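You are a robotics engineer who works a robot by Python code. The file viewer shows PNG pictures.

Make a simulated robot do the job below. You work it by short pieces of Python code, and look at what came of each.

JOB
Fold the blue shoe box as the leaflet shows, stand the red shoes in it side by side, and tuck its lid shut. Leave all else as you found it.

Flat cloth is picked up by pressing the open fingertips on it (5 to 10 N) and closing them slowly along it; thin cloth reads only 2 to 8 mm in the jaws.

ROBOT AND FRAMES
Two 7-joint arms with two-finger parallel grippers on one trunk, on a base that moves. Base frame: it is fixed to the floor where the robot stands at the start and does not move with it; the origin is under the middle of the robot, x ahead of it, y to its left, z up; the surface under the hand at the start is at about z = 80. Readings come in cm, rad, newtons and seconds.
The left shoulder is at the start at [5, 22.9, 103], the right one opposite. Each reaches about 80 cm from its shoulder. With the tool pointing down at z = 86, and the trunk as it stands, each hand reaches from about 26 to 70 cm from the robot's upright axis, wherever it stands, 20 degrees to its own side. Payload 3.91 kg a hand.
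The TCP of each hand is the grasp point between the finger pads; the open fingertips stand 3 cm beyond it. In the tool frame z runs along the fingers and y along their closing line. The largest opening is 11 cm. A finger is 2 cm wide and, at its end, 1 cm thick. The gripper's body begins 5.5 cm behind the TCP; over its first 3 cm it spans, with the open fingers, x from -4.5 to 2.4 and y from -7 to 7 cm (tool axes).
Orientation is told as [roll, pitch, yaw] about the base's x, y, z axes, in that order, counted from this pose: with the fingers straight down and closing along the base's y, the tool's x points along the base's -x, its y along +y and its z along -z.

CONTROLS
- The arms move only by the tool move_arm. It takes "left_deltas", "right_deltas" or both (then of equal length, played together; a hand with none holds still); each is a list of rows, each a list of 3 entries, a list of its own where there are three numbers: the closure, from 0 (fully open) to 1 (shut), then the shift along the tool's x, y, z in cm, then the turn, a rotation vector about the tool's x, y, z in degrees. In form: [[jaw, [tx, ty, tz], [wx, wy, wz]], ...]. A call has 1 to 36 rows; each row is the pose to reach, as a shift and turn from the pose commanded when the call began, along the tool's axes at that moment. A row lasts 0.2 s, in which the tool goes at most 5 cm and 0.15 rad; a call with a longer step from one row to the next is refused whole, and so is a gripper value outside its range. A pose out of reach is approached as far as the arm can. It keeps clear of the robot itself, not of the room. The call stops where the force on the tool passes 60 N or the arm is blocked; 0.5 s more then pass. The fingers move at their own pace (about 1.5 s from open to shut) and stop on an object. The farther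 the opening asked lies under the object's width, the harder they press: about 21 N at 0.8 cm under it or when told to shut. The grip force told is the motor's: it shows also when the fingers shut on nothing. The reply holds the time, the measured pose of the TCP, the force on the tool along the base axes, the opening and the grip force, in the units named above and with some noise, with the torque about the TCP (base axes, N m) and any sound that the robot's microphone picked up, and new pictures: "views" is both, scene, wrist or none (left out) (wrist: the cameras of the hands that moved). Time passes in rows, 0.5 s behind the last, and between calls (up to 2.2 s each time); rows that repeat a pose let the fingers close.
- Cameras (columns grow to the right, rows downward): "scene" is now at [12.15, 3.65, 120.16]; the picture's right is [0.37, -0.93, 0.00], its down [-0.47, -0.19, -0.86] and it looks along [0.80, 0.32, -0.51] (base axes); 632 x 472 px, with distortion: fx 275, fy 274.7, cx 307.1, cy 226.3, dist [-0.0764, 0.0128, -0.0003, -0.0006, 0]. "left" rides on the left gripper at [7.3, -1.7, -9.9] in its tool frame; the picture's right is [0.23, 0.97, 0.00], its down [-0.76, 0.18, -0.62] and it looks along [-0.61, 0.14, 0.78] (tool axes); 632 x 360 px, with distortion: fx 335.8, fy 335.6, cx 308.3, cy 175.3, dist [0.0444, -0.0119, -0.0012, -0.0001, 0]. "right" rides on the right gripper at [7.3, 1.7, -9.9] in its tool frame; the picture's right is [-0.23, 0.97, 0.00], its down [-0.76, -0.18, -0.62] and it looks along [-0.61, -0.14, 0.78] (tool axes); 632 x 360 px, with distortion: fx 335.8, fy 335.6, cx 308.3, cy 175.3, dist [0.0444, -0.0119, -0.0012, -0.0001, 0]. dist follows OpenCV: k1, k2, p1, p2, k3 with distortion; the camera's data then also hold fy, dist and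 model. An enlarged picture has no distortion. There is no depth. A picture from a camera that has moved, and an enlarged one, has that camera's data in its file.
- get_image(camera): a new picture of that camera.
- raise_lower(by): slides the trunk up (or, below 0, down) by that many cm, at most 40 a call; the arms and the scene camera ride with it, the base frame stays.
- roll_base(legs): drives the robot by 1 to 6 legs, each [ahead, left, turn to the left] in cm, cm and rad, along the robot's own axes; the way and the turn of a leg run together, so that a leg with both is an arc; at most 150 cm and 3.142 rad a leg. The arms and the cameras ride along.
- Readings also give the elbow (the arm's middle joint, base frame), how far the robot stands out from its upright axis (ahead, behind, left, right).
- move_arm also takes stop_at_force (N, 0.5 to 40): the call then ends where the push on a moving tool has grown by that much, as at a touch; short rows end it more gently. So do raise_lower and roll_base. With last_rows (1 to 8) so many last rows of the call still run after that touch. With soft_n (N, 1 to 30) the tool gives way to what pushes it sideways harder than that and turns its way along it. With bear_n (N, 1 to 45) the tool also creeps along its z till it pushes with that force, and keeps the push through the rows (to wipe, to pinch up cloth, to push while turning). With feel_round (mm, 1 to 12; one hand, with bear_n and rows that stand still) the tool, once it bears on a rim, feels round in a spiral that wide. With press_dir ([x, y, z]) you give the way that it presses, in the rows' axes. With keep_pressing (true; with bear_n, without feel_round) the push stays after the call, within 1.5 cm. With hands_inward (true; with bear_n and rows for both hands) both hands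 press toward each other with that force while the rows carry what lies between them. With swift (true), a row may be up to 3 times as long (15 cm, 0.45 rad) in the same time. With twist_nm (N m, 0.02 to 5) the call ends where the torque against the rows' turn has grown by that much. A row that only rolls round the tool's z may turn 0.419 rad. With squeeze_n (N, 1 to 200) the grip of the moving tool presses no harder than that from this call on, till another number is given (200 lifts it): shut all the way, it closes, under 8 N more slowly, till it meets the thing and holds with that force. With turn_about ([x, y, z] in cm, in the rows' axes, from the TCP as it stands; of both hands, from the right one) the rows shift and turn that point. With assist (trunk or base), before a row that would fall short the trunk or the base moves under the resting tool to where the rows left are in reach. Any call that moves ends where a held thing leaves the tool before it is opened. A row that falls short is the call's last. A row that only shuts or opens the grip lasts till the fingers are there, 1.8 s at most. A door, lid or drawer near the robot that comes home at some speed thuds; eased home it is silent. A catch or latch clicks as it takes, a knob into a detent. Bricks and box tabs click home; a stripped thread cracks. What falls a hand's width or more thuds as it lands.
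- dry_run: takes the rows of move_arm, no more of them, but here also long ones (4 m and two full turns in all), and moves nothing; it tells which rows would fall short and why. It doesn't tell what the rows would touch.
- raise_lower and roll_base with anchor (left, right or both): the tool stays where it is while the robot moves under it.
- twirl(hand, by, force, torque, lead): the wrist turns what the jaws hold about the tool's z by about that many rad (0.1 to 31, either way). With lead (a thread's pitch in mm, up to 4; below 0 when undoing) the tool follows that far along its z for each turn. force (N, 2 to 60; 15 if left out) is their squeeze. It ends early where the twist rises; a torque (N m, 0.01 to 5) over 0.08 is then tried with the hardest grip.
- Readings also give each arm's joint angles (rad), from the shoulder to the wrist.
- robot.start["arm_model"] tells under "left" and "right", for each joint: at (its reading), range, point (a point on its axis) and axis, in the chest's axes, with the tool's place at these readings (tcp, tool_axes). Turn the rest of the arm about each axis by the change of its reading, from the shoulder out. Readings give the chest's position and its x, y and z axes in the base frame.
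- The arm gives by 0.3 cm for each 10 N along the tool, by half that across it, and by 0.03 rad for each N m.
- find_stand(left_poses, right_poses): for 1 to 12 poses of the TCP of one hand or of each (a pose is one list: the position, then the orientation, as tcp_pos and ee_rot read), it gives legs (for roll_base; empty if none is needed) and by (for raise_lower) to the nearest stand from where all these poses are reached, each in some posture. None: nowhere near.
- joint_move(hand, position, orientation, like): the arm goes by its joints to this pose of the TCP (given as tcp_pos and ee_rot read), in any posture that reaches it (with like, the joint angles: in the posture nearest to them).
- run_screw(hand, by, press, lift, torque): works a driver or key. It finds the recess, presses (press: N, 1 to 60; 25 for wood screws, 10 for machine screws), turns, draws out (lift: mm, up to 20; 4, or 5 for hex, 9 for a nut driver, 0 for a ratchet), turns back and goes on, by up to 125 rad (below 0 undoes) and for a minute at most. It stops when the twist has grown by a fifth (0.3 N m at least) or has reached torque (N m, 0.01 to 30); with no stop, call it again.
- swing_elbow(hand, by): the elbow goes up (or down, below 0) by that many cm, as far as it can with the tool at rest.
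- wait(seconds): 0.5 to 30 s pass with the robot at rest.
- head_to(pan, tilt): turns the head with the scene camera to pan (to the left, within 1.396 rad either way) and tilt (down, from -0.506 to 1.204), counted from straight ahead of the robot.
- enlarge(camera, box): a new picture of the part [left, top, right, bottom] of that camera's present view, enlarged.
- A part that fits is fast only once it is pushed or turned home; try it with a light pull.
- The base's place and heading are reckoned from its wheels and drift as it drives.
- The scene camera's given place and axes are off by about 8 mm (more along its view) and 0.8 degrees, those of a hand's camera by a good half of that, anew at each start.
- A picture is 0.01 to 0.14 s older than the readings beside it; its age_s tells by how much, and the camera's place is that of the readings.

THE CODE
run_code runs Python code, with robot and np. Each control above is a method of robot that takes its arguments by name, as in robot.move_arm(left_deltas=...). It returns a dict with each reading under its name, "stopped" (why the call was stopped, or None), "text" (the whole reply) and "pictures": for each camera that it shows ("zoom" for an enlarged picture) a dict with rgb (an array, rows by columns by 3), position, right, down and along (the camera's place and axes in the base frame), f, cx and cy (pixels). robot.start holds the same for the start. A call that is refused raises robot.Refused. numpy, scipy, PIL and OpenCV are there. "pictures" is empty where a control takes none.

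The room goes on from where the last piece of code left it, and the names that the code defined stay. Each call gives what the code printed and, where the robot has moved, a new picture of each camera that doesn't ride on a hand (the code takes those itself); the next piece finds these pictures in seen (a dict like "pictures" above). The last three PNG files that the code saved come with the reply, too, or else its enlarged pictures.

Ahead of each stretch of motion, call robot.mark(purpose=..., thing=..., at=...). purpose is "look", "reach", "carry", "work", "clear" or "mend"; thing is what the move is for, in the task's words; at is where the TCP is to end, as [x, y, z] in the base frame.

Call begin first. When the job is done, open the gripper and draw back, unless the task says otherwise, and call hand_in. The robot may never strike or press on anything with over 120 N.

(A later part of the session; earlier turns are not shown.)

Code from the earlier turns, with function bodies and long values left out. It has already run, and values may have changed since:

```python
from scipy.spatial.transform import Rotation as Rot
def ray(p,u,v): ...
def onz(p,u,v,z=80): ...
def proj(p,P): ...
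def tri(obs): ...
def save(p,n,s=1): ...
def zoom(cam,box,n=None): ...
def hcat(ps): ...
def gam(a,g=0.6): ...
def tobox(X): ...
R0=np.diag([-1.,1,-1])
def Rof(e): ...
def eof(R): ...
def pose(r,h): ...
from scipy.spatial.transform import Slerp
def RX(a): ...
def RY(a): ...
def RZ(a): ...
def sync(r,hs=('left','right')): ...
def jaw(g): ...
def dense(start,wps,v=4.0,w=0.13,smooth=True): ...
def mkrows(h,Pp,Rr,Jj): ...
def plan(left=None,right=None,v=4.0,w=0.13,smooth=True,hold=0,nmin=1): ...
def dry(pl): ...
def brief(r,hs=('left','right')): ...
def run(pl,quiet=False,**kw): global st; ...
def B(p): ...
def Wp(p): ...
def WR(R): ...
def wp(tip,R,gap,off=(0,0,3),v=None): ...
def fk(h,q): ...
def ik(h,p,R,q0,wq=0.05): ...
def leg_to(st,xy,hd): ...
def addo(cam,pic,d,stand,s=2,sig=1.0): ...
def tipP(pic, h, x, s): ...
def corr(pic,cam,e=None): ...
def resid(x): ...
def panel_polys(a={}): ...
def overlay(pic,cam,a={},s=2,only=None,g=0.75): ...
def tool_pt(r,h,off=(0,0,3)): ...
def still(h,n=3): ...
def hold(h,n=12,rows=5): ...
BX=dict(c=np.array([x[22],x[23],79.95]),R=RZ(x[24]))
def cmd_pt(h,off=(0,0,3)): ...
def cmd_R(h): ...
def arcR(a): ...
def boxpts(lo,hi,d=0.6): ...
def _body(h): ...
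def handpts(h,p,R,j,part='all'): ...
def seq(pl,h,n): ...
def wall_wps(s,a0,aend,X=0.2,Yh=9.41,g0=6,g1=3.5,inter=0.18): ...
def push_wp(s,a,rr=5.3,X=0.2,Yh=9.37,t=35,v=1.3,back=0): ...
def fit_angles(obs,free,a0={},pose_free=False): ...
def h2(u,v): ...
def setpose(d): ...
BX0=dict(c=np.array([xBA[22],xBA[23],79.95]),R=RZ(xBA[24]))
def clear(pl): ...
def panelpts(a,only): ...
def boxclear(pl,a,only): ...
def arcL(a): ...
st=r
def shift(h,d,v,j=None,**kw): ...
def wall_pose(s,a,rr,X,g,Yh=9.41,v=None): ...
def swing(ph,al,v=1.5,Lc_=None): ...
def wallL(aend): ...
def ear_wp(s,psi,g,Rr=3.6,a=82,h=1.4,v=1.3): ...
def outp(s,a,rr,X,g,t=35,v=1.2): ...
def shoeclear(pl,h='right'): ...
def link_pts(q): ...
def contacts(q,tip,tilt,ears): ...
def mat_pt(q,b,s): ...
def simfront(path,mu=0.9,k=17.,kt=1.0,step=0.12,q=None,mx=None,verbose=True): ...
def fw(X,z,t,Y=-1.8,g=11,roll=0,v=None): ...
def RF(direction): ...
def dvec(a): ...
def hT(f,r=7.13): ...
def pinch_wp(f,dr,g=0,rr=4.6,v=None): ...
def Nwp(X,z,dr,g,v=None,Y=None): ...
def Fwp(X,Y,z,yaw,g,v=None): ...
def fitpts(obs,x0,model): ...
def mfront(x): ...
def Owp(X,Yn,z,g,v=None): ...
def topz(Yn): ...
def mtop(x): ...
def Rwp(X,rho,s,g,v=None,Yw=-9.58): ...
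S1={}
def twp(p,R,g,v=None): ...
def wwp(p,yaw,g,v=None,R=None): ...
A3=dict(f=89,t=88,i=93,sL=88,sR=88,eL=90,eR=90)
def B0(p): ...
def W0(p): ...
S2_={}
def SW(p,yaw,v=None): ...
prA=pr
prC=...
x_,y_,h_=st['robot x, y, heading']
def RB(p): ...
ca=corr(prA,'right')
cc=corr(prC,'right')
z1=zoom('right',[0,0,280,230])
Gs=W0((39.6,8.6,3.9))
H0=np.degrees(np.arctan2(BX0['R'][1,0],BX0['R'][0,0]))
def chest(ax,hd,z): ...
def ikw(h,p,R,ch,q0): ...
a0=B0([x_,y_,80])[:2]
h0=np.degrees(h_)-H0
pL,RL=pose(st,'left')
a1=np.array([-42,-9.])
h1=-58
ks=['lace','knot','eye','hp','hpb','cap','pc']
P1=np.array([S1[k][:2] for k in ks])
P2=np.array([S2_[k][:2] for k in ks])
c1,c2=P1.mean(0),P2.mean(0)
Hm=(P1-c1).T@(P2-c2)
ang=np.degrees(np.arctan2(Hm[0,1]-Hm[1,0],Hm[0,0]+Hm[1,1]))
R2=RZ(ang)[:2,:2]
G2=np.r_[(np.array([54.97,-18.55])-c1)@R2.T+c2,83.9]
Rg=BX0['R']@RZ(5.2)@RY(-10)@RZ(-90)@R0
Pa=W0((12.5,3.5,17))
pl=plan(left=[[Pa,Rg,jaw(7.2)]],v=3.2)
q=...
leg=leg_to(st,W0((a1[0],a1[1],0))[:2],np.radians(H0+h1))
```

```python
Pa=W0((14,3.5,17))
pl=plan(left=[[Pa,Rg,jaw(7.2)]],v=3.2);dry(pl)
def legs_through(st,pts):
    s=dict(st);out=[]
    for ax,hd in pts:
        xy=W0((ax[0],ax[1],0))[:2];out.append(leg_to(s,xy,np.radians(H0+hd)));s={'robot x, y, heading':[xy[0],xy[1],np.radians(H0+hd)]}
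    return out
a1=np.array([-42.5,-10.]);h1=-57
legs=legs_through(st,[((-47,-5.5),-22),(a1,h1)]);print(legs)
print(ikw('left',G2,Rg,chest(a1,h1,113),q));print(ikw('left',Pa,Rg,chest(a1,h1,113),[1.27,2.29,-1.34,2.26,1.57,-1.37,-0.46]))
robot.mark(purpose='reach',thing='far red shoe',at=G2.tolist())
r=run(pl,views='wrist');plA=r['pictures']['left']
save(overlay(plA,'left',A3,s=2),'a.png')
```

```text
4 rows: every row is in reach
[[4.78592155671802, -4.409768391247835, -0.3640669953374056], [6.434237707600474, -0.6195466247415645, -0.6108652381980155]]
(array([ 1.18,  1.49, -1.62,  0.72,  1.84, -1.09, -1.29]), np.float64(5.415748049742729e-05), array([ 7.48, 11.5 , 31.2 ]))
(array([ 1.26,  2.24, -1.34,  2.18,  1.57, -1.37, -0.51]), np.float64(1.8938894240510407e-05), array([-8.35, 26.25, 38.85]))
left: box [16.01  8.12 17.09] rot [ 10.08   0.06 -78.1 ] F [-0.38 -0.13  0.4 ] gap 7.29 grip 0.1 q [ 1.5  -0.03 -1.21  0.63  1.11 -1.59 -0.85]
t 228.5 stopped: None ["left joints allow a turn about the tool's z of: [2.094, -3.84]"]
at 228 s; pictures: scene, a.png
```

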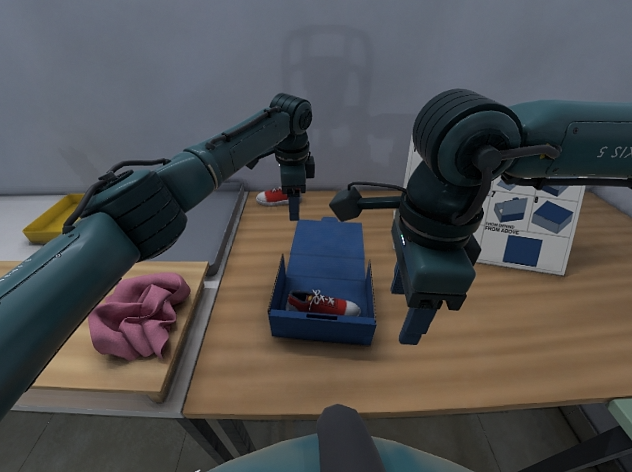

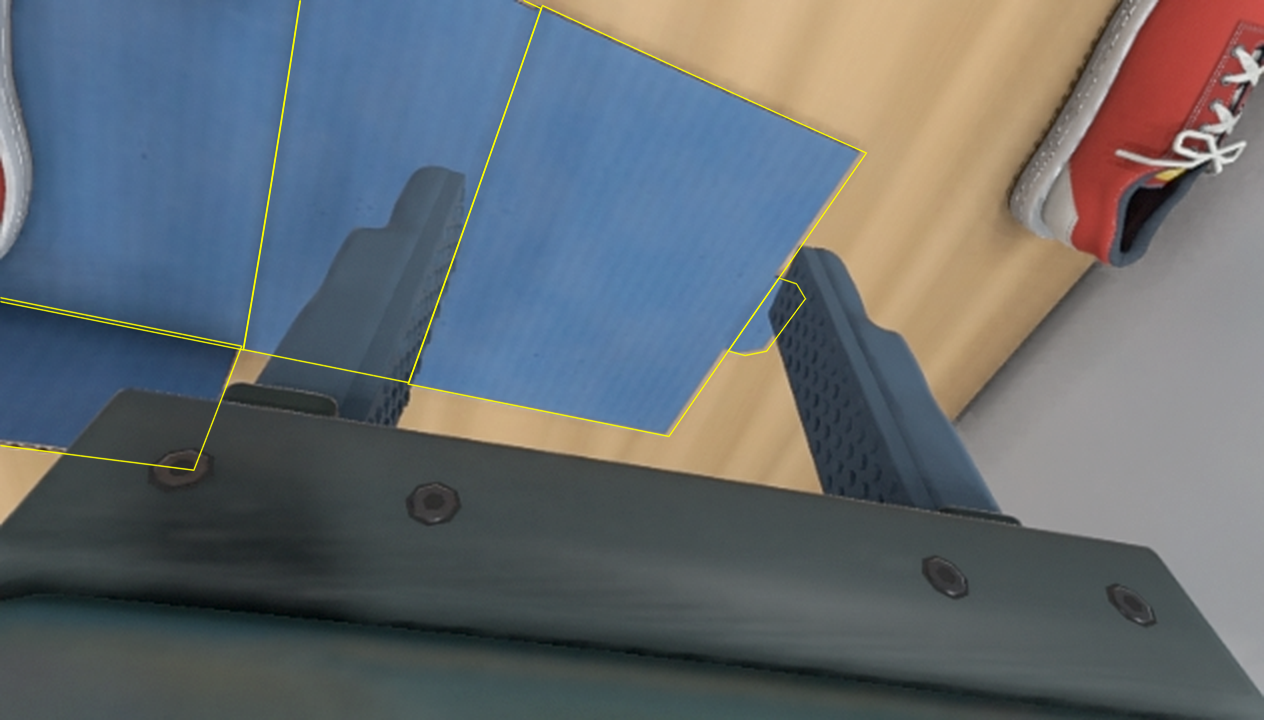

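```python
r=robot.roll_base(legs=legs,anchor='left');st=r;brief(r);print(r['robot x, y, heading'],B0([*r['robot x, y, heading'][:2],80]),np.degrees(r['robot x, y, heading'][2])-H0,r['chest position'],r['stands out'])
plB=robot.get_image(camera='left')['pictures']['left']
save(overlay(plB,'left',A3,s=2),'a.png')
```

```text
left: box [16.38  6.56 17.07] rot [ 10.2   -0.17 -80.28] F [-0.19  0.25  0.5 ] gap 7.29 grip 0.1 q [ 1.15  2.2  -1.29  2.17  1.58 -1.3  -0.48]
right: box [-27.09 -42.54  22.79] rot [  -0.17    0.   -146.28] F [0.16 0.16 0.  ] gap 6.12 grip 0.1 q [ 1.91  0.66 -1.62  2.21 -1.25  1.54  0.07]
t 239.8 stopped: stopped in leg 2: the robot was blocked (the scanner: something stands in the base's way); the commanded pose is now the measured one ['stops so far: 1', "stopped in leg 2: the robot was blocked (the scanner: something stands in the base's way); the commanded pose is now the measured one"]
[27.81, 11.8, -1.215] [-42.89  -9.09   0.05] -57.92061520462223 [27.64, 11.68, 113.55] [37.8, 29.5, 59.3, 46.3]
at 240 s; pictures: scene, a.png
```

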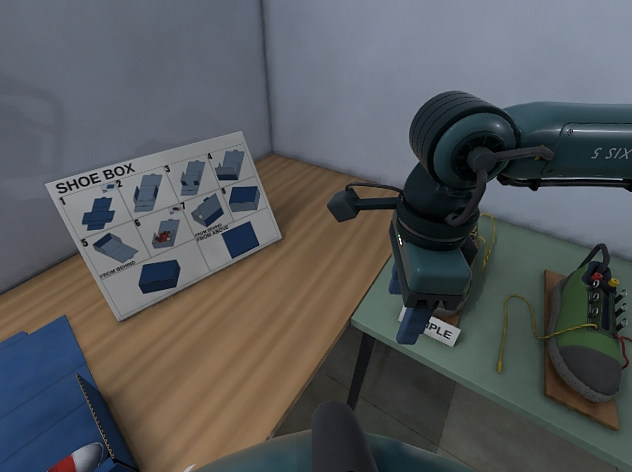

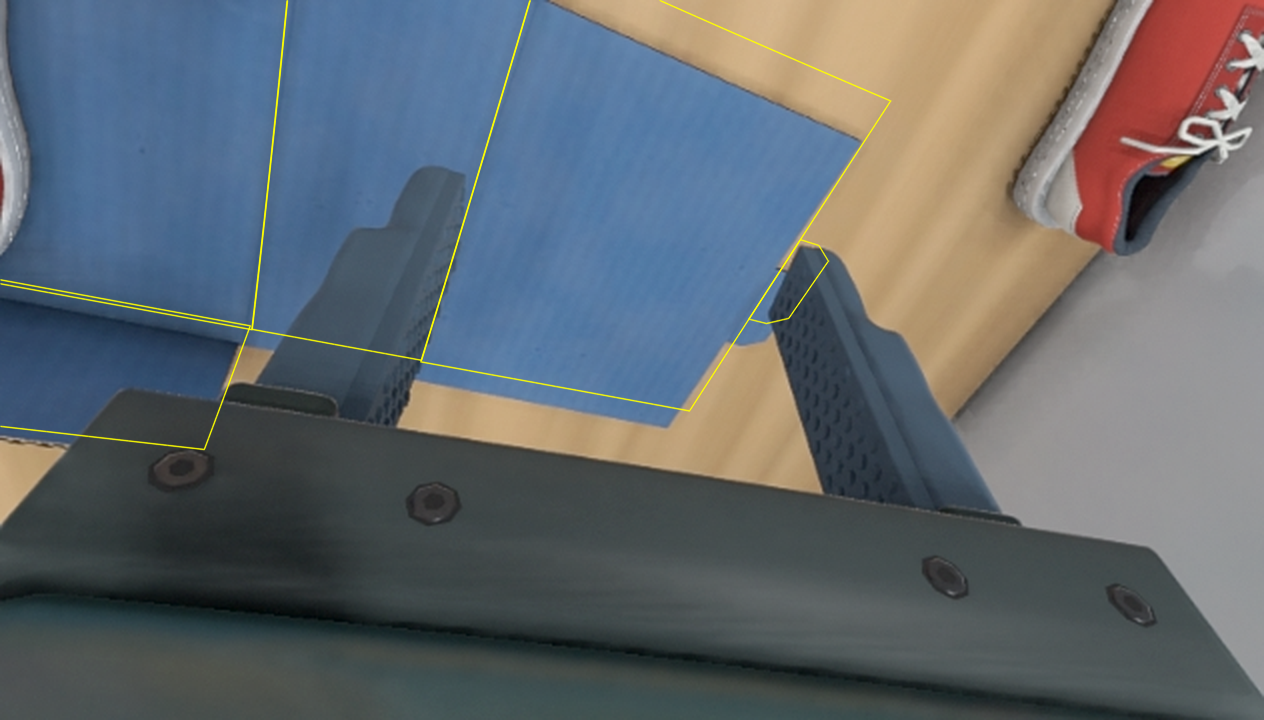

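```python
sync(st)
def relocate(P,Q):
    """P: old world xy, Q: the same things in the present base frame; moves all frames"""
    global G2,H0
    P=np.array(P)[:,:2];Q=np.array(Q)[:,:2];c1,c2=P.mean(0),Q.mean(0);Hm=(P-c1).T@(Q-c2);a=np.degrees(np.arctan2(Hm[0,1]-Hm[1,0],Hm[0,0]+Hm[1,1]));Rz=RZ(a)
    print('turn',round(a,2),'shift',(c2-c1).round(2),'res',np.abs((P-c1)@Rz[:2,:2].T+c2-Q).max().round(2))
    mv=lambda p:Rz@(p-np.r_[c1,0])+np.r_[c2,0]
    for F in (BX,BX0): F['c']=mv(F['c']);F['R']=Rz@F['R']
    G2=mv(G2);H0+=a
    return mv
ca=corr(plA,'left');cb=corr(plB,'left')
prs=[((862,154),(863,141),.25),((667,434),(667,427),.25),((243,347),(243,343),.25),((1119,152),(1122,139),3.62),((1210,154),(1217,142),5.44),((144,156),(142,150),.25),((538,356),(538,351),.25)]
P=[onz(ca,*h2(*a),79.95+z) for a,b,z in prs];Q=[onz(cb,*h2(*b),79.95+z) for a,b,z in prs]
print([B0(p) for p in P[3:5]],[B(p) for p in P[:3]])
mv=relocate(P,Q)
x_,y_,h_=st['robot x, y, heading'];print('robot',B0([x_,y_,80]),np.degrees(h_)-H0)
Rg=BX0['R']@RZ(5.2)@RY(-10)@RZ(-90)@R0
G2[2]=79.95+3.95
up=-Rg[:,2]
pl=plan(left=[[G2+up*9+BX0['R']@np.array([-1.5,0,0]),Rg,jaw(7.2)],[G2+up*5.5,Rg,jaw(7.2)],[G2,Rg,jaw(7.0)]],v=3.2);dry(pl)
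save(overlay(plB,'left',A3,s=2),'a.png')
```

```text
[array([37.32,  6.75,  3.62]), array([39.18,  7.93,  5.44])] [array([30.65,  9.41,  0.25]), array([30.6 , -9.39,  0.25]), array([ 7.88, -9.29,  0.25])]
turn -1.81 shift [-0.54 -1.52] res 0.16
robot [-42.51  -9.53   0.05] -56.10652985254186
11 rows: every row is in reach
at 240 s; pictures: scene, a.png
```

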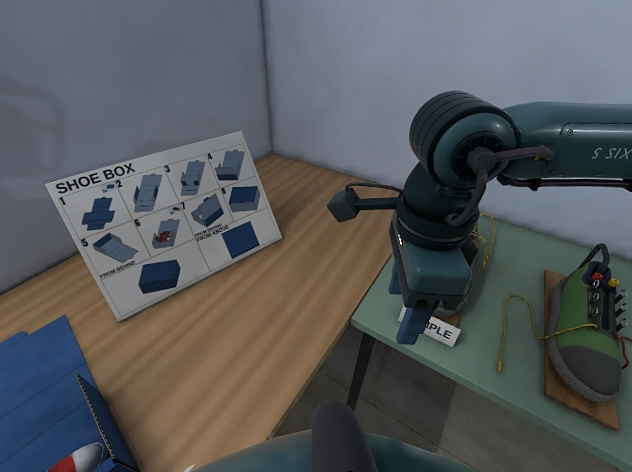

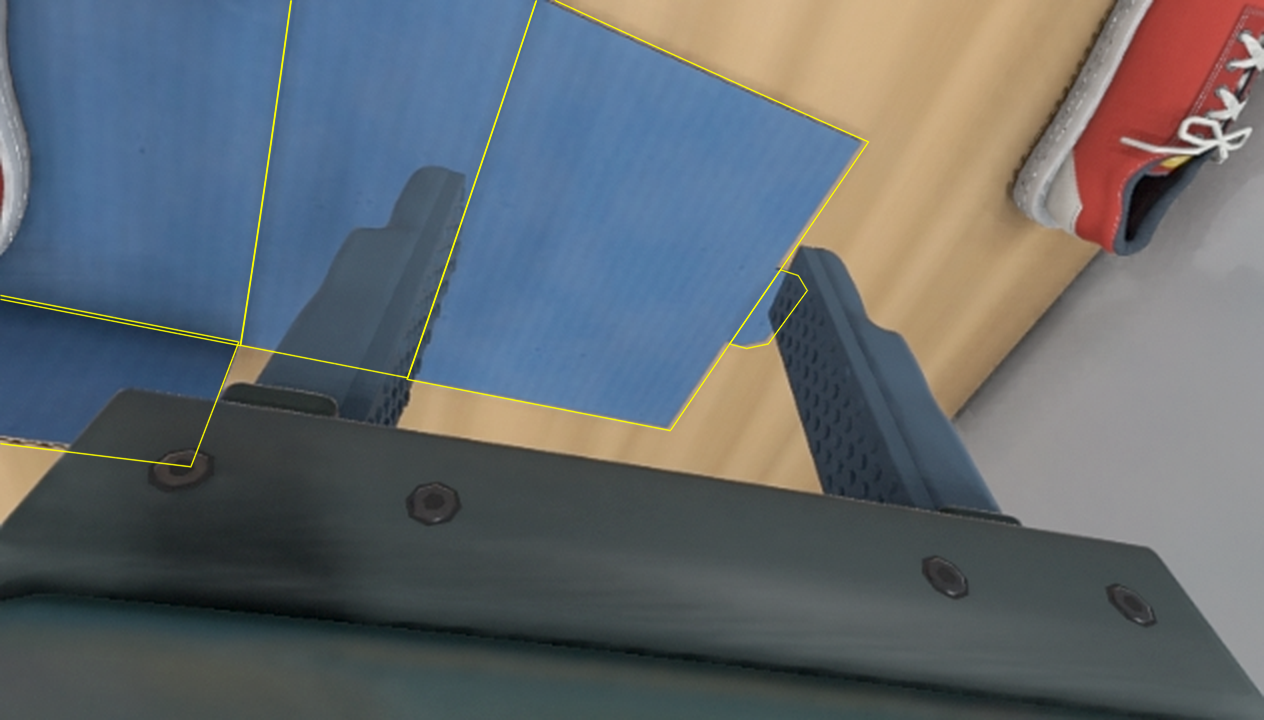

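```python
pl=plan(left=[[G2+up*10+BX0['R']@np.array([-4,-1,0]),Rg,jaw(7.2)],[G2+up*7,Rg,jaw(7.2),2.0]],v=3.2);dry(pl)
robot.mark(purpose='reach',thing='far red shoe',at=G2.tolist())
r=run(pl,views='wrist');plC=r['pictures']['left'];print(B0(r['left_tcp_pos']),r['chest position'])
save(plC,'a.png',2)
```

```text
10 rows: every row is in reach
left: box [39.55 16.12 11.13] rot [  9.97  -0.23 -78.06] F [ 0.16 -0.15 -0.4 ] gap 7.29 grip 0.0 q [ 1.07  1.57 -1.23  0.88  1.61 -1.28 -1.19]
t 242.2 stopped: None ["left joints allow a turn about the tool's z of: [1.745, -4.189]", 'stops so far: 1']
[38.25  8.69 11.13] [27.64, 11.69, 113.55]
at 242 s; pictures: scene, a.png
```

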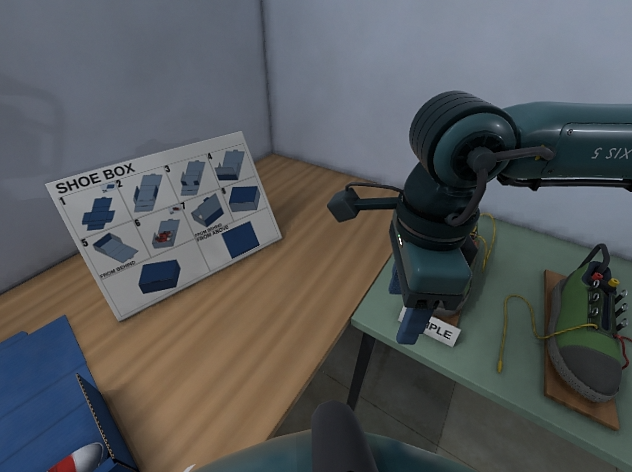

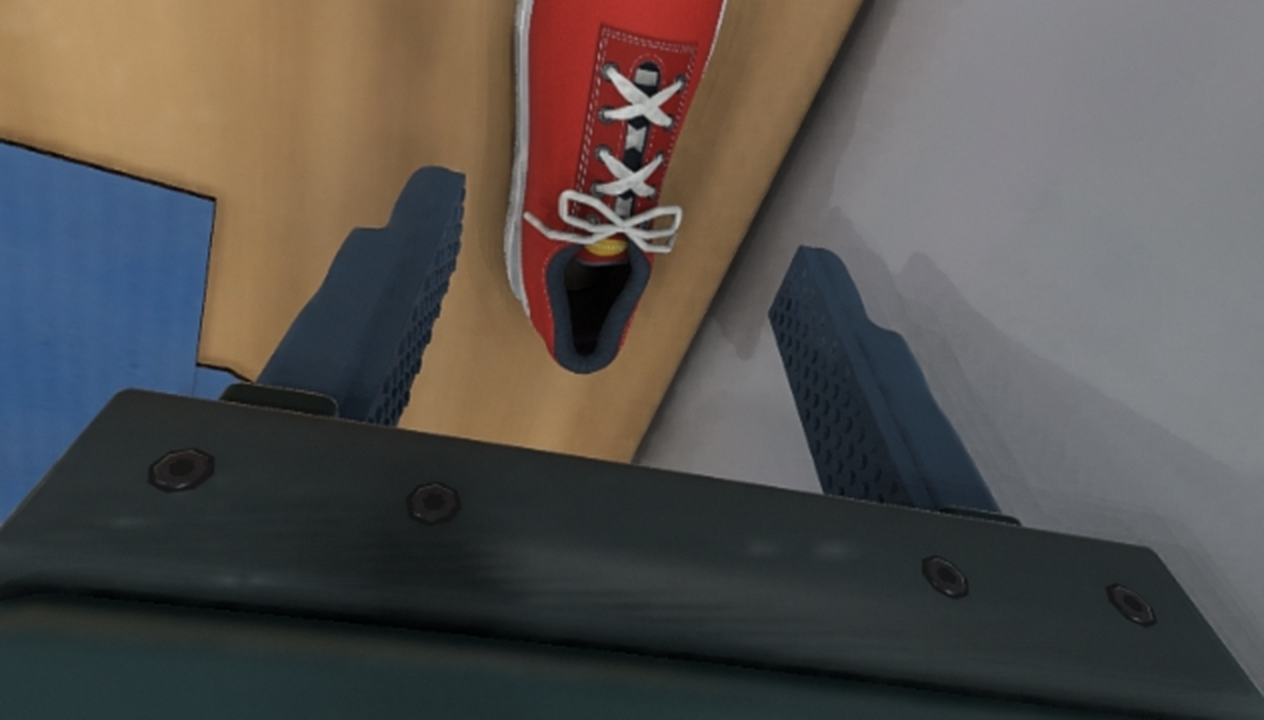

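```python
sync(st,('left',))
cc=corr(plC,'left')
for nm,uv,z in (('knot',(620,229),5.5),('slit',(650,63),4.2),('heeltop',(585,365),5.2),('s1',(517,50),1.0),('s2',(512,150),1.0),('s3',(505,250),1.0),('edge',(860,5),0),('edge',(635,460),0),('lidc',(216,199),.1)): print(nm,B0(onz(cc,*h2(*uv),79.95+z)))
print(B0(G2))
for tilt in (10,7,5):
    Rg=BX0['R']@RZ(5.2)@RY(-tilt)@RZ(-90)@R0
    tip=G2*[1,1,0]+[0,0,79.95+1.0];Gt=tip-3*Rg[:,2]
    pl=plan(left=[[Gt-3*Rg[:,2],Rg,jaw(7.2)],[Gt,Rg,jaw(6.6),1.2]],v=2.0);dry(pl)
    c=np.array(st['chest position']);q,e=ik('left',RZ(-np.degrees(h_))@(Gt-c),RZ(-np.degrees(h_))@Rg,np.array(st['left_joint angles']));print(tilt,q.round(2),e)
```

```text
knot [39.47  7.59  5.5 ]
slit [39.18 11.42  4.2 ]
heeltop [40.07  2.55  5.2 ]
s1 [36.43  9.94  1.  ]
s2 [36.92  7.1   1.  ]
s3 [37.47  3.6   1.  ]
edge [46.13 13.66  0.  ]
edge [46.32 -7.25  0.  ]
lidc [28.73  2.87  0.1 ]
[39.43  8.68  3.95]
5 rows: every row is in reach
10 [ 0.92  1.47 -1.3   0.74  1.75 -1.11 -1.25] 7.546533815418744e-05
5 rows: every row is in reach
7 [ 0.95  1.4  -1.26  0.61  1.73 -1.2  -1.32] 0.00016434838665050575
5 rows: every row is in reach
5 [ 0.98  1.35 -1.23  0.5   1.71 -1.26 -1.38] 0.00033060102792694594
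at 242 s; pictures: scene
```

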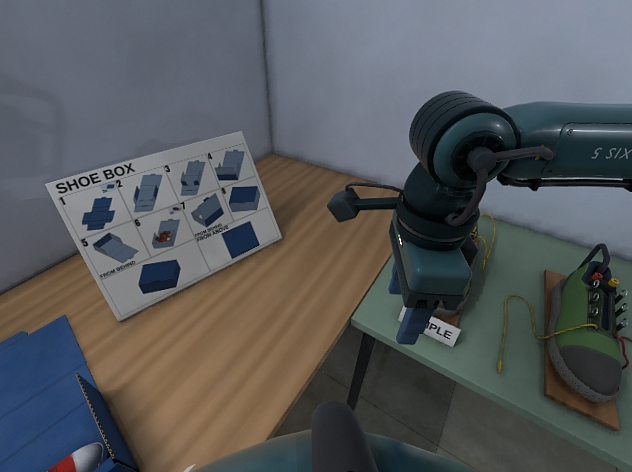

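```python
Rg=BX0['R']@RZ(5.5)@RY(-6)@RZ(-90)@R0
tip=W0((39.35,8.45,0.95));Gt=tip-3*Rg[:,2]
pl=plan(left=[[Gt-3.5*Rg[:,2],Rg,jaw(7.2)],[Gt,Rg,jaw(6.7),1.2]],v=2.0)
r=run(pl)
if not r['stopped']:
    r=run(shift('left',(0,0,0),1,j=1.0,hold=1),views='wrist',squeeze_n=15)
    plD=r['pictures']['left'];save(plD,'a.png',2);print(B0(r['left_tcp_pos']))
```

```text
left: box [40.35 15.74  3.79] rot [  6.02   0.11 -77.72] F [ 0.54 -0.02 -0.6 ] gap 6.67 grip 0.1 q [ 0.96  1.37 -1.25  0.58  1.71 -1.23 -1.32]
t 243.5 stopped: None ["left joints allow a turn about the tool's z of: [1.571, -4.189]", 'stops so far: 1']
left: box [40.3  15.75  3.88] rot [  6.02   0.11 -77.72] F [ 0.01 -0.32  0.6 ] gap 5.24 grip 13.7 q [ 0.96  1.37 -1.24  0.58  1.71 -1.23 -1.32]
t 245.2 stopped: None ["left joints allow a turn about the tool's z of: [1.571, -4.189]", 'stops so far: 1']
[38.95  8.23  3.88]
at 245 s; pictures: scene, a.png
```

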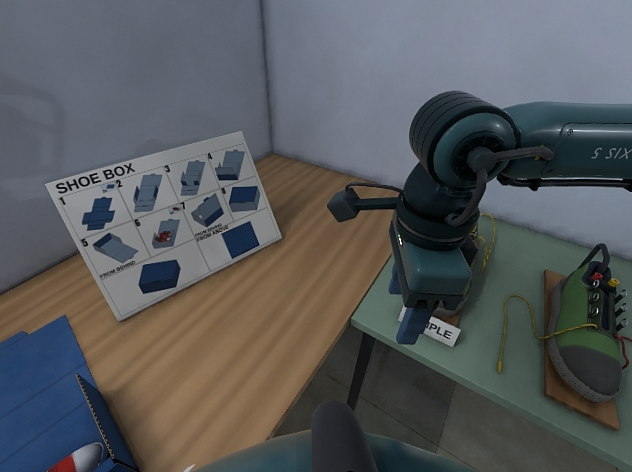

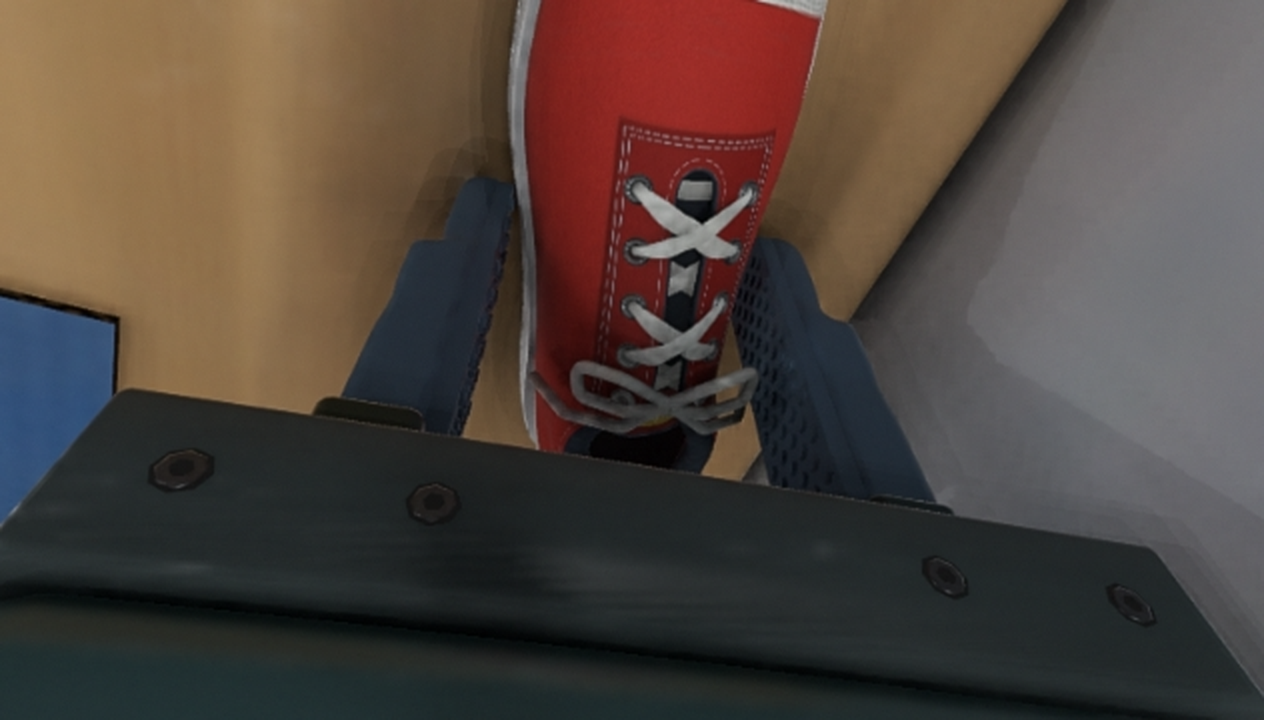

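```python
sync(st,('left',))
p_,R_=pose(st,'left');cc=corr(plD,'left')
Rpl=RY(-6)@RZ(-90)@R0
for nm,uv,z in (('knot',(668,407),5.5),('slit',(700,175),4.2),('s1',(511,60),1.0),('s2',(514,200),1.0),('s3',(521,400),1.0)): print(nm,Rpl@R_.T@(onz(cc,*h2(*uv),79.95+z)-p_))
pB=B(p_)
pl=plan(left=[twp(pB+[-0.8,0,2.5],cmd_R('left'),0,v=1.5),twp((33,11,10),RZ(8)@Rpl,0),twp((15,0,13.5),Rpl,0)],v=3.2);dry(pl)
a2=np.array([-45.5,-7.]);h2_=-20
a0=B0([x_,y_,80])[:2];h0=np.degrees(h_)-H0
q=np.array(st['left_joint angles']);Pe,Re=pl['left'][1][:2]
for s in np.linspace(0,1,5): q,e,el=ikw('left',p_+(Pe-p_)*s,Re,chest(a0,h0,113.5),q)
for s in np.linspace(0,1,5):
    q,e,el=ikw('left',Pe,Re,chest(a0+(a2-a0)*s,h0+(h2_-h0)*s,113.5),q);print(round(s,2),q.round(2),round(e,2),el.round(0))
def uu(t): return np.array([np.cos(np.radians(t)),0,np.sin(np.radians(t))])
def lidpt(b,l,s,Y=0,phi=0):
    P=np.array([7.87,Y,.125])+7.42*uu(b)+s*uu(b+l);E=np.array([-8.,0,0]);return E+RY(-phi)@(P-E)
def cageR(th,fwd,dn):
    a=np.array([np.sin(np.radians(fwd))*np.cos(np.radians(dn)),-np.cos(np.radians(fwd))*np.cos(np.radians(dn)),-np.sin(np.radians(dn))])
    x=uu(th)-a*(a@uu(th));x/=np.linalg.norm(x);return np.array([x,np.cross(a,x),a]).T
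ch=chest(a2,h2_,113.5)
print('left, lid')
q=np.array([1.3,.5,-1.3,1.2,1.2,-1.5,-2.0])
for b,l,phi,fw_,dn in ((0,0,8,20,25),(30,0,0,20,25),(60,0,0,15,25),(90,0,0,10,25),(90,25,0,5,25),(88,60,0,5,28),(88,80,0,5,32)):
    R=cageR(b+l+phi,fw_,dn);w_=wp(lidpt(b,l,11.5,8.5,phi),R,2,off=(0,0,2));q,e,el=ikw('left',w_[0],w_[1],ch,q);print(b,l,q.round(2),round(e,2),el.round(0),B0(w_[0]-19*w_[1][:,2]).round(0))
print('right')
q=np.array(st['right_joint angles'])
for w_ in (twp((-1.5,-9.4,6.5),RY(-35)@R0,0),twp((-2.2,-9.4,7.3),RY(-43)@R0,0),twp((0,0,24),RF(65),0),twp((5,0,23),RF(20),0),twp((10,0,21),RF(-22),0),twp((-8,0,10),RF(30),0)):
    q,e,el=ikw('right',w_[0],w_[1],ch,q);print(q.round(2),round(e,2),el.round(0))
```

```text
knot [ 0.6  -0.19  1.62]
slit [0.28 3.43 0.31]
s1 [-2.65  3.55 -2.89]
s2 [-2.25  0.89 -2.88]
s3 [-1.33 -4.62 -2.87]
12 rows: every row is in reach
0.0 [ 0.93  2.   -1.15  2.21  1.57 -1.23 -0.42] 0.0 [-1. 22. 41.]
0.25 [ 0.99  1.64 -1.05  2.1   1.47 -1.46 -0.39] 0.0 [-0. 24. 35.]
0.5 [ 1.1   1.29 -1.06  1.95  1.38 -1.62 -0.41] 0.0 [-0. 24. 30.]
0.75 [ 1.2   0.98 -1.12  1.77  1.3  -1.7  -0.47] 0.0 [-2. 23. 28.]
1.0 [ 1.28  0.69 -1.18  1.56  1.25 -1.71 -0.56] 0.0 [-4. 22. 27.]
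left, lid
0 0 [ 0.61  0.63 -0.16  1.09  1.57 -1.21 -3.  ] 3.0 [-12.  24.  14.] [20. 21. 14.]
30 0 [ 0.54  0.78 -0.23  1.4   1.57 -1.11 -3.  ] 4.93 [-13.  29.  15.] [18. 21. 18.]
60 0 [ 0.43  1.07 -0.26  1.85  1.57 -0.97 -3.  ] 8.05 [-16.  35.  21.] [13. 23. 25.]
90 0 [-0.48  2.19 -0.19  1.86  0.56  0.86 -2.25] 0.0 [-15.  33.  48.] [ 5. 24. 28.]
90 25 [-0.32  2.07 -0.28  1.97  0.34  0.83 -2.67] 0.0 [-18.  36.  47.] [ 2. 24. 27.]
88 60 [ 0.12  1.81 -0.66  2.11 -0.14  0.69 -3.  ] 0.0 [-22.  41.  40.] [-3. 24. 23.]
88 80 [ 1.31  1.7  -1.79  2.13 -0.62  0.69 -3.  ] 0.0 [-24.  43.  34.] [-4. 24. 21.]
right
[ 1.84 -0.16 -2.16  1.87 -2.16  1.09 -1.07] 0.0 [-19. -34.  41.]
[ 1.84 -0.19 -2.18  1.94 -2.32  1.21 -0.92] 0.0 [-19. -33.  41.]
[ 1.87 -0.25 -1.58  1.47 -1.71  1.49 -0.06] 0.0 [-19. -31.  42.]
[ 1.89 -0.33 -1.9   1.66 -2.5   1.49  0.44] 0.0 [-19. -28.  42.]
[ 1.89 -0.4  -2.21  1.58 -2.86  1.58  0.73] 7.09 [-19. -27.  41.]
[ 1.46 -0.4  -1.99  1.86 -2.68  1.82  0.56] 0.0 [-18. -27.  30.]
at 245 s; pictures: scene
```

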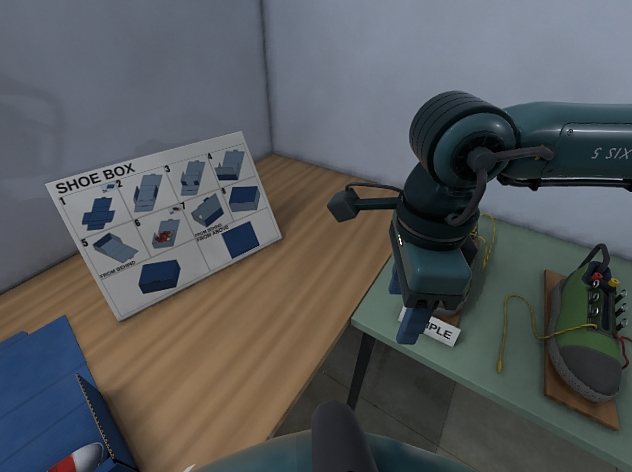

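```python
def cageR(th,fwd,dn,sg=1):
    a=np.array([np.sin(np.radians(fwd))*np.cos(np.radians(dn)),-np.cos(np.radians(fwd))*np.cos(np.radians(dn)),-np.sin(np.radians(dn))])
    x=sg*(uu(th)-a*(a@uu(th)));x/=np.linalg.norm(x);return np.array([x,np.cross(a,x),a]).T
def track(h,wps,ch,q,n=5,show=True):
    prev=wps[0];q=np.array(q)
    q,e,el=ikw(h,prev[0],prev[1],ch,q)
    for w_ in wps[1:]:
        sl=Slerp([0,1],Rot.from_matrix([prev[1],w_[1]]));em=0
        for s in np.linspace(0,1,n+1)[1:]:
            q,e,el=ikw(h,prev[0]+(w_[0]-prev[0])*s,sl(s).as_matrix(),ch,q);em=max(em,e)
        if show: print('  ',q.round(2),round(em,1),el.round(0),B0(w_[0]-19*w_[1][:,2]).round(0))
        prev=w_
    return q
for a2,hh in (((-45,-7),-12),):
  ch=chest(a2,hh,113.5)
  for sg in (1,-1):
    print('left',a2,hh,sg)
    W_=[twp((4,0,13),Rpl,0)]
    for b,l,phi,fw_,dn in ((0,0,8,25,25),(30,0,0,25,25),(60,0,0,20,25),(90,0,0,15,25),(90,25,0,15,25),(88,60,0,15,28),(88,80,0,15,32)):
        W_.append(wp(lidpt(b,l,11,8.5,phi),cageR(b+l+phi,fw_,dn,sg),2,off=(0,0,2)))
    track('left',W_,ch,[1.28,0.55,-1.18,1.6,1.25,-1.71,-0.6])
  print('right')
  track('right',[twp((-15,-12,22),RF(90),0),twp((-1.5,-9.4,6.5),RY(-35)@R0,0),twp((-2.2,-9.4,7.3),RY(-43)@R0,0),twp((-8,-8,20),RF(60),0),twp((0,0,24),RF(65),0),twp((5,0,23),RF(20),0),twp((10,0,21),RF(-22),0)],ch,st['right_joint angles'])
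```

```text
left (-45, -7) -12 1
   [ 0.72  0.53 -0.37  1.07  1.57 -1.09 -3.  ] 2.7 [-13.  25.  14.] [18. 21. 14.]
   [ 0.71  0.72 -0.52  1.37  1.57 -0.96 -3.  ] 4.3 [-15.  30.  16.] [16. 21. 18.]
   [ 0.82  1.05 -0.79  1.81  1.57 -0.76 -3.  ] 6.8 [-17.  37.  23.] [11. 22. 25.]
   [ 2.22  1.2  -2.57  1.84 -0.06  0.65 -1.7 ] 7.8 [-19.  40.  39.] [ 3. 24. 27.]
   [ 2.25  1.39 -2.57  2.01 -0.31  0.6  -2.03] 0.0 [-23.  43.  36.] [-1. 24. 26.]
   [ 2.18  1.52 -2.57  2.14 -0.58  0.55 -2.58] 0.0 [-26.  44.  34.] [-6. 24. 23.]
   [ 2.08  1.51 -2.57  2.16 -0.67  0.48 -2.93] 0.0 [-25.  44.  34.] [-7. 24. 21.]
left (-45, -7) -12 -1
   [ 0.83  0.57 -0.59  0.86  1.9  -1.07 -0.14] 0.0 [-12.  26.  17.] [18. 21. 14.]
   [ 0.78  0.68 -0.57  1.12  1.87 -1.05 -0.28] 0.0 [-13.  29.  17.] [16. 21. 18.]
   [ 0.68  0.86 -0.48  1.49  1.9  -1.1  -0.49] 0.0 [-16.  34.  18.] [11. 22. 25.]
   [ 0.41  1.04 -0.27  1.84  1.99 -1.09 -0.92] 0.0 [-22.  38.  19.] [ 3. 24. 27.]
   [ 0.13  1.07 -0.06  2.01  1.98 -1.05 -1.39] 0.0 [-26.  40.  19.] [-1. 24. 26.]
   [-0.15  0.99  0.12  2.14  1.86 -1.07 -2.06] 0.0 [-31.  40.  17.] [-6. 24. 23.]
   [-0.23  0.96  0.12  2.16  1.75 -1.08 -2.44] 0.0 [-32.  40.  16.] [-7. 24. 21.]
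right
   [ 1.83 -0.02 -2.18  1.99 -2.2   1.18 -0.97] 0.0 [-15. -34.  40.] [-16. -11.  22.]
   [ 1.84 -0.07 -2.2   2.05 -2.34  1.3  -0.83] 0.0 [-15. -33.  40.] [-19. -10.  21.]
   [ 1.78  0.1  -1.61  2.16 -1.89  1.65  0.39] 0.0 [-15. -38.  40.] [-21.  -9.  36.]
   [ 1.8  -0.1  -1.53  1.61 -1.78  1.6   0.05] 0.0 [-15. -32.  41.] [-11.  -2.  41.]
   [ 1.86 -0.19 -1.9   1.78 -2.52  1.61  0.47] 0.0 [-15. -29.  42.] [-16.  -1.  29.]
   [ 1.86 -0.4  -2.35  1.58 -2.86  1.77  0.84] 3.8 [-15. -23.  40.] [-10.  -2.  14.]
at 245 s; pictures: none, as the robot has not moved
```

```python
Rpl=RZ(-5.5)@RY(-6)@RZ(-90)@R0
pl=plan(left=[twp(pB+[-0.8,0,2.5],cmd_R('left'),0,v=1.5),twp((33,11,10),RZ(10)@Rpl,0),twp((14,0,13.5),Rpl,0)],v=3.0);dry(pl)
robot.mark(purpose='carry',thing='far red shoe',at=Wp((4,0,4.1)).tolist())
r=run(pl,views='wrist');plE=r['pictures']['left'];print(r['left_elbow'])
save(overlay(plE,'left',A3,s=2),'a.png')
```

```text
13 rows: every row is in reach
left: box [14.02  0.18 13.2 ] rot [  6.07   0.23 -95.71] F [ 0.4   0.36 -0.5 ] gap 4.99 grip 12.5 q [ 1.02  2.   -1.23  2.24  1.54 -1.25 -0.51]
t 248.3 stopped: None ["left joints allow a turn about the tool's z of: [2.443, -3.491]", 'stops so far: 1']
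[75.14, 33.8, 119.59]
at 248 s; pictures: scene, a.png
```

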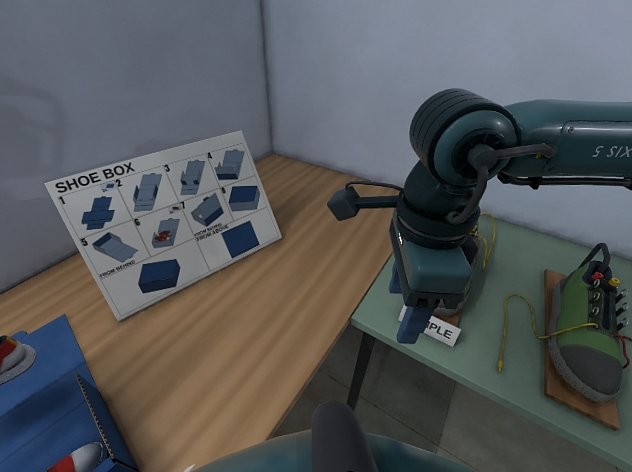

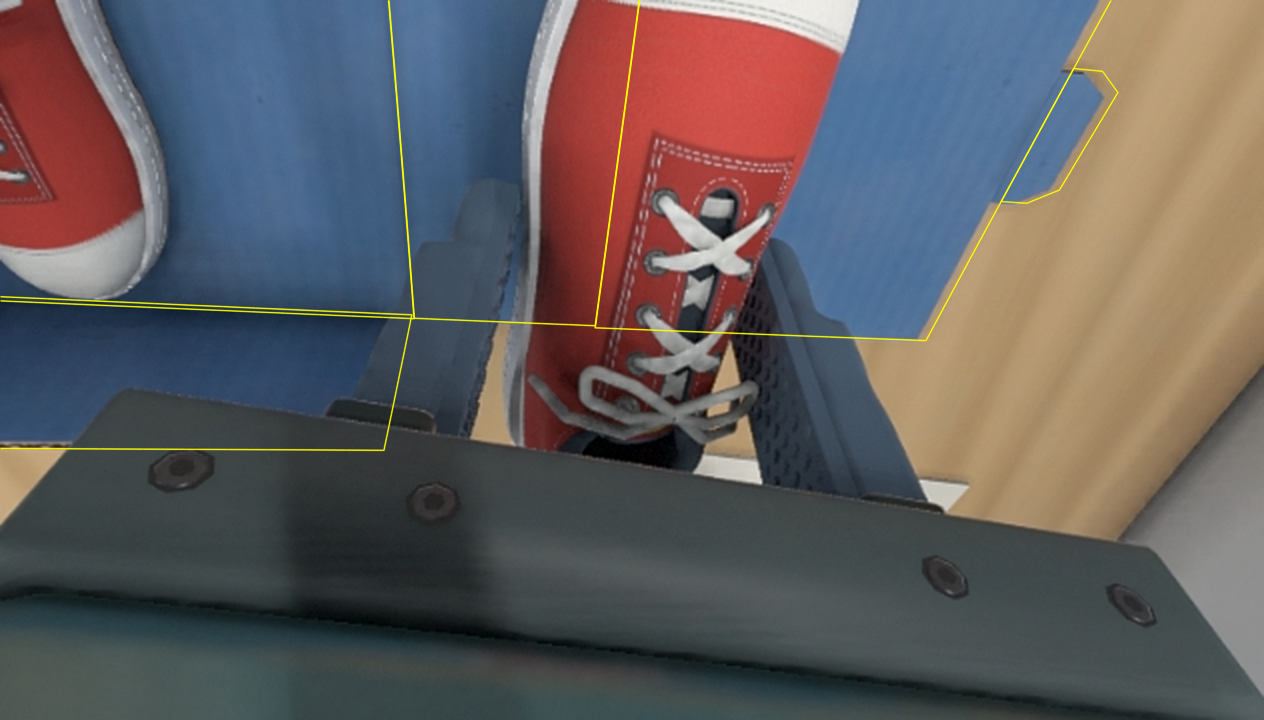

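```python
r=robot.wait(seconds=1.0);st=r;brief(r,('left',))
plF=robot.get_image(camera='left')['pictures']['left']
save(np.hstack([plD['rgb'][:,200:450],plE['rgb'][:,200:450],plF['rgb'][:,200:450]]),'a.png',2)
zs=zoom('scene',[0,310,130,472]);save(gam(zs['rgb'],0.7),'b.png',2)
```

```text
left: box [14.04  0.17 13.24] rot [  6.07   0.34 -95.77] F [ 1.17  0.   -0.6 ] gap 4.99 grip 11.8 q [ 1.02  2.   -1.23  2.24  1.54 -1.25 -0.52]
t 249.3 stopped: None ['stops so far: 1']
at 249 s; pictures: scene, a.png, b.png
```

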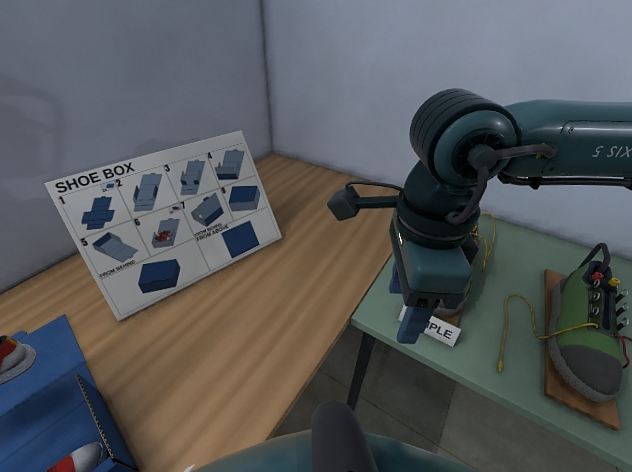

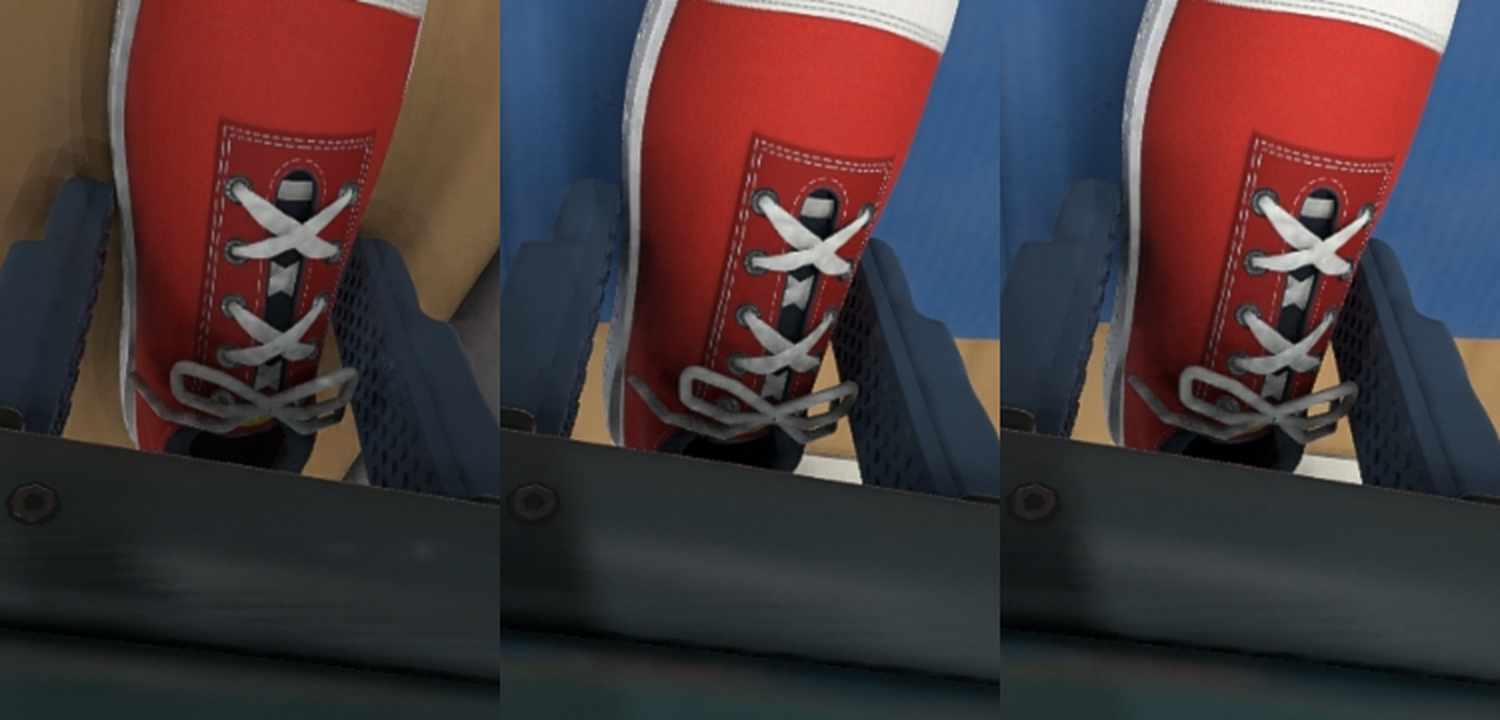

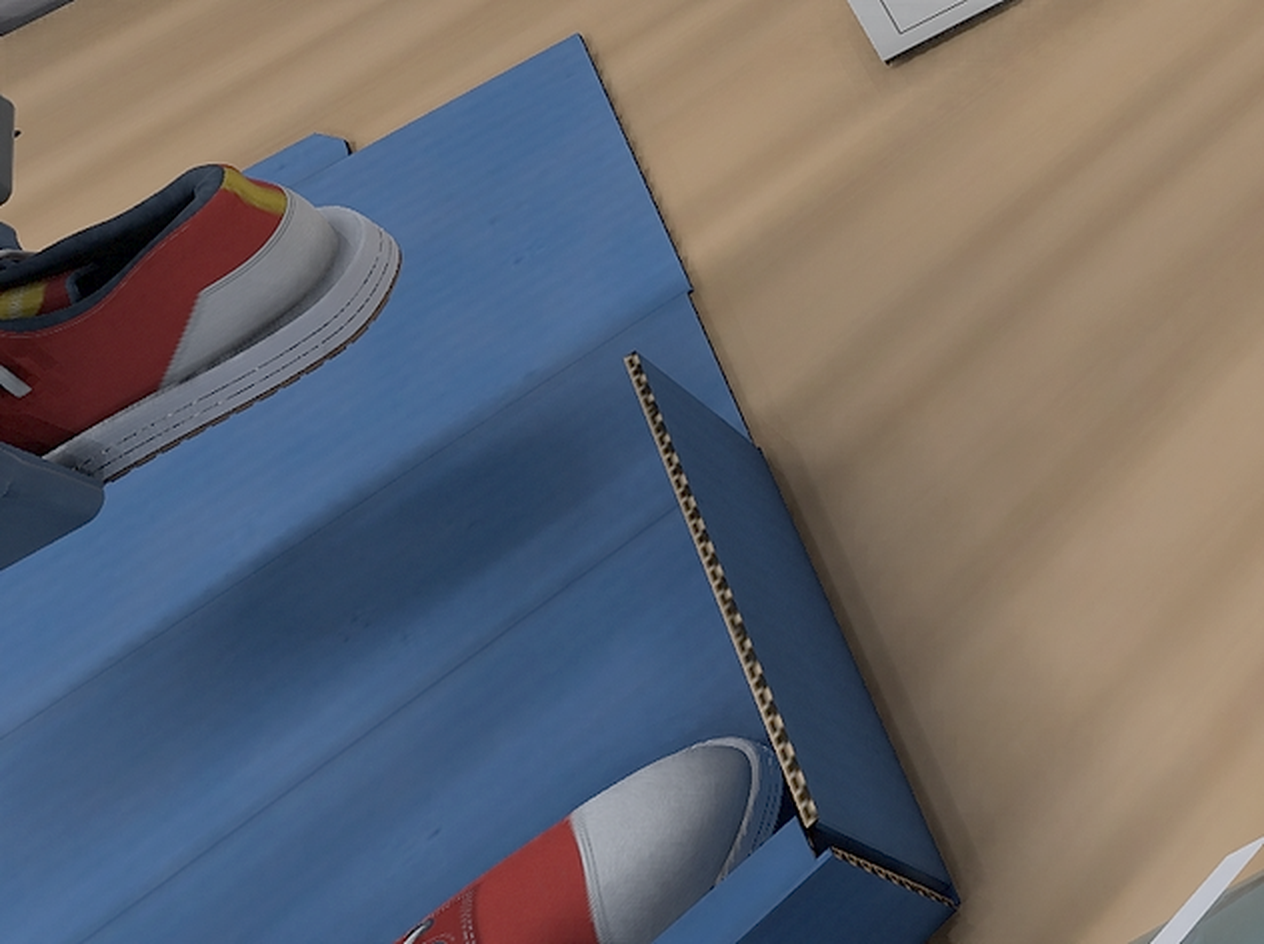

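```python
legs=legs_through(st,[((-45.3,-7.3),-12)]);print(legs)
leg=legs[0];a0=B0([x_,y_,80])[:2];h0=np.degrees(h_)-H0
for s in np.linspace(0,1,6):
    t=leg[2]*s+1e-6;V=np.array([[np.sin(t)/t,-(1-np.cos(t))/t],[(1-np.cos(t))/t,np.sin(t)/t]]);a=a0+RZ(h0)[:2,:2]@V@np.array(leg[:2])*s
    print(a.round(1),round(np.linalg.norm(a-[-20.7,16.4]),1))
r=robot.roll_base(legs=legs,anchor='left');st=r;brief(r);print(r['robot x, y, heading'],B0([*r['robot x, y, heading'][:2],80]),np.degrees(r['robot x, y, heading'][2])-H0,r['chest position'],r['stands out'])
plG=robot.get_image(camera='left')['pictures']['left'];ps=r['pictures']['scene']
save(overlay(plG,'left',A3,s=2),'a.png');save(overlay(ps,'scene',A3,s=2),'b.png')
```

```text
[[-3.6478903831961347, 0.2965213986233297, 0.7698041675560244]]
[-42.5  -9.5] 33.9
[-42.9  -8.9] 33.7
[-43.4  -8.4] 33.6
[-44.   -7.9] 33.7
[-44.6  -7.6] 33.9
[-45.3  -7.3] 34.2
left: box [13.89  1.62 13.11] rot [  5.96   0.17 -93.82] F [ 0.15 -0.69 -1.6 ] gap 4.99 grip 12.9 q [ 1.3   0.5  -1.2   1.44  1.22 -1.7  -0.72]
right: box [-10.38 -22.05  22.9 ] rot [ -0.23   0.06 -98.63] F [-0.34 -0.23  0.1 ] gap 6.12 grip 0.0 q [ 1.91  0.66 -1.62  2.22 -1.26  1.54  0.07]
t 256.1 stopped: None ['stops so far: 1']
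[25.7, 14.01, -0.41] [-45.08  -7.88   0.05] -9.98342734451058 [25.46, 14.45, 113.62] [59.7, 29.5, 43.2, 46.3]
at 256 s; pictures: scene, a.png, b.png
```

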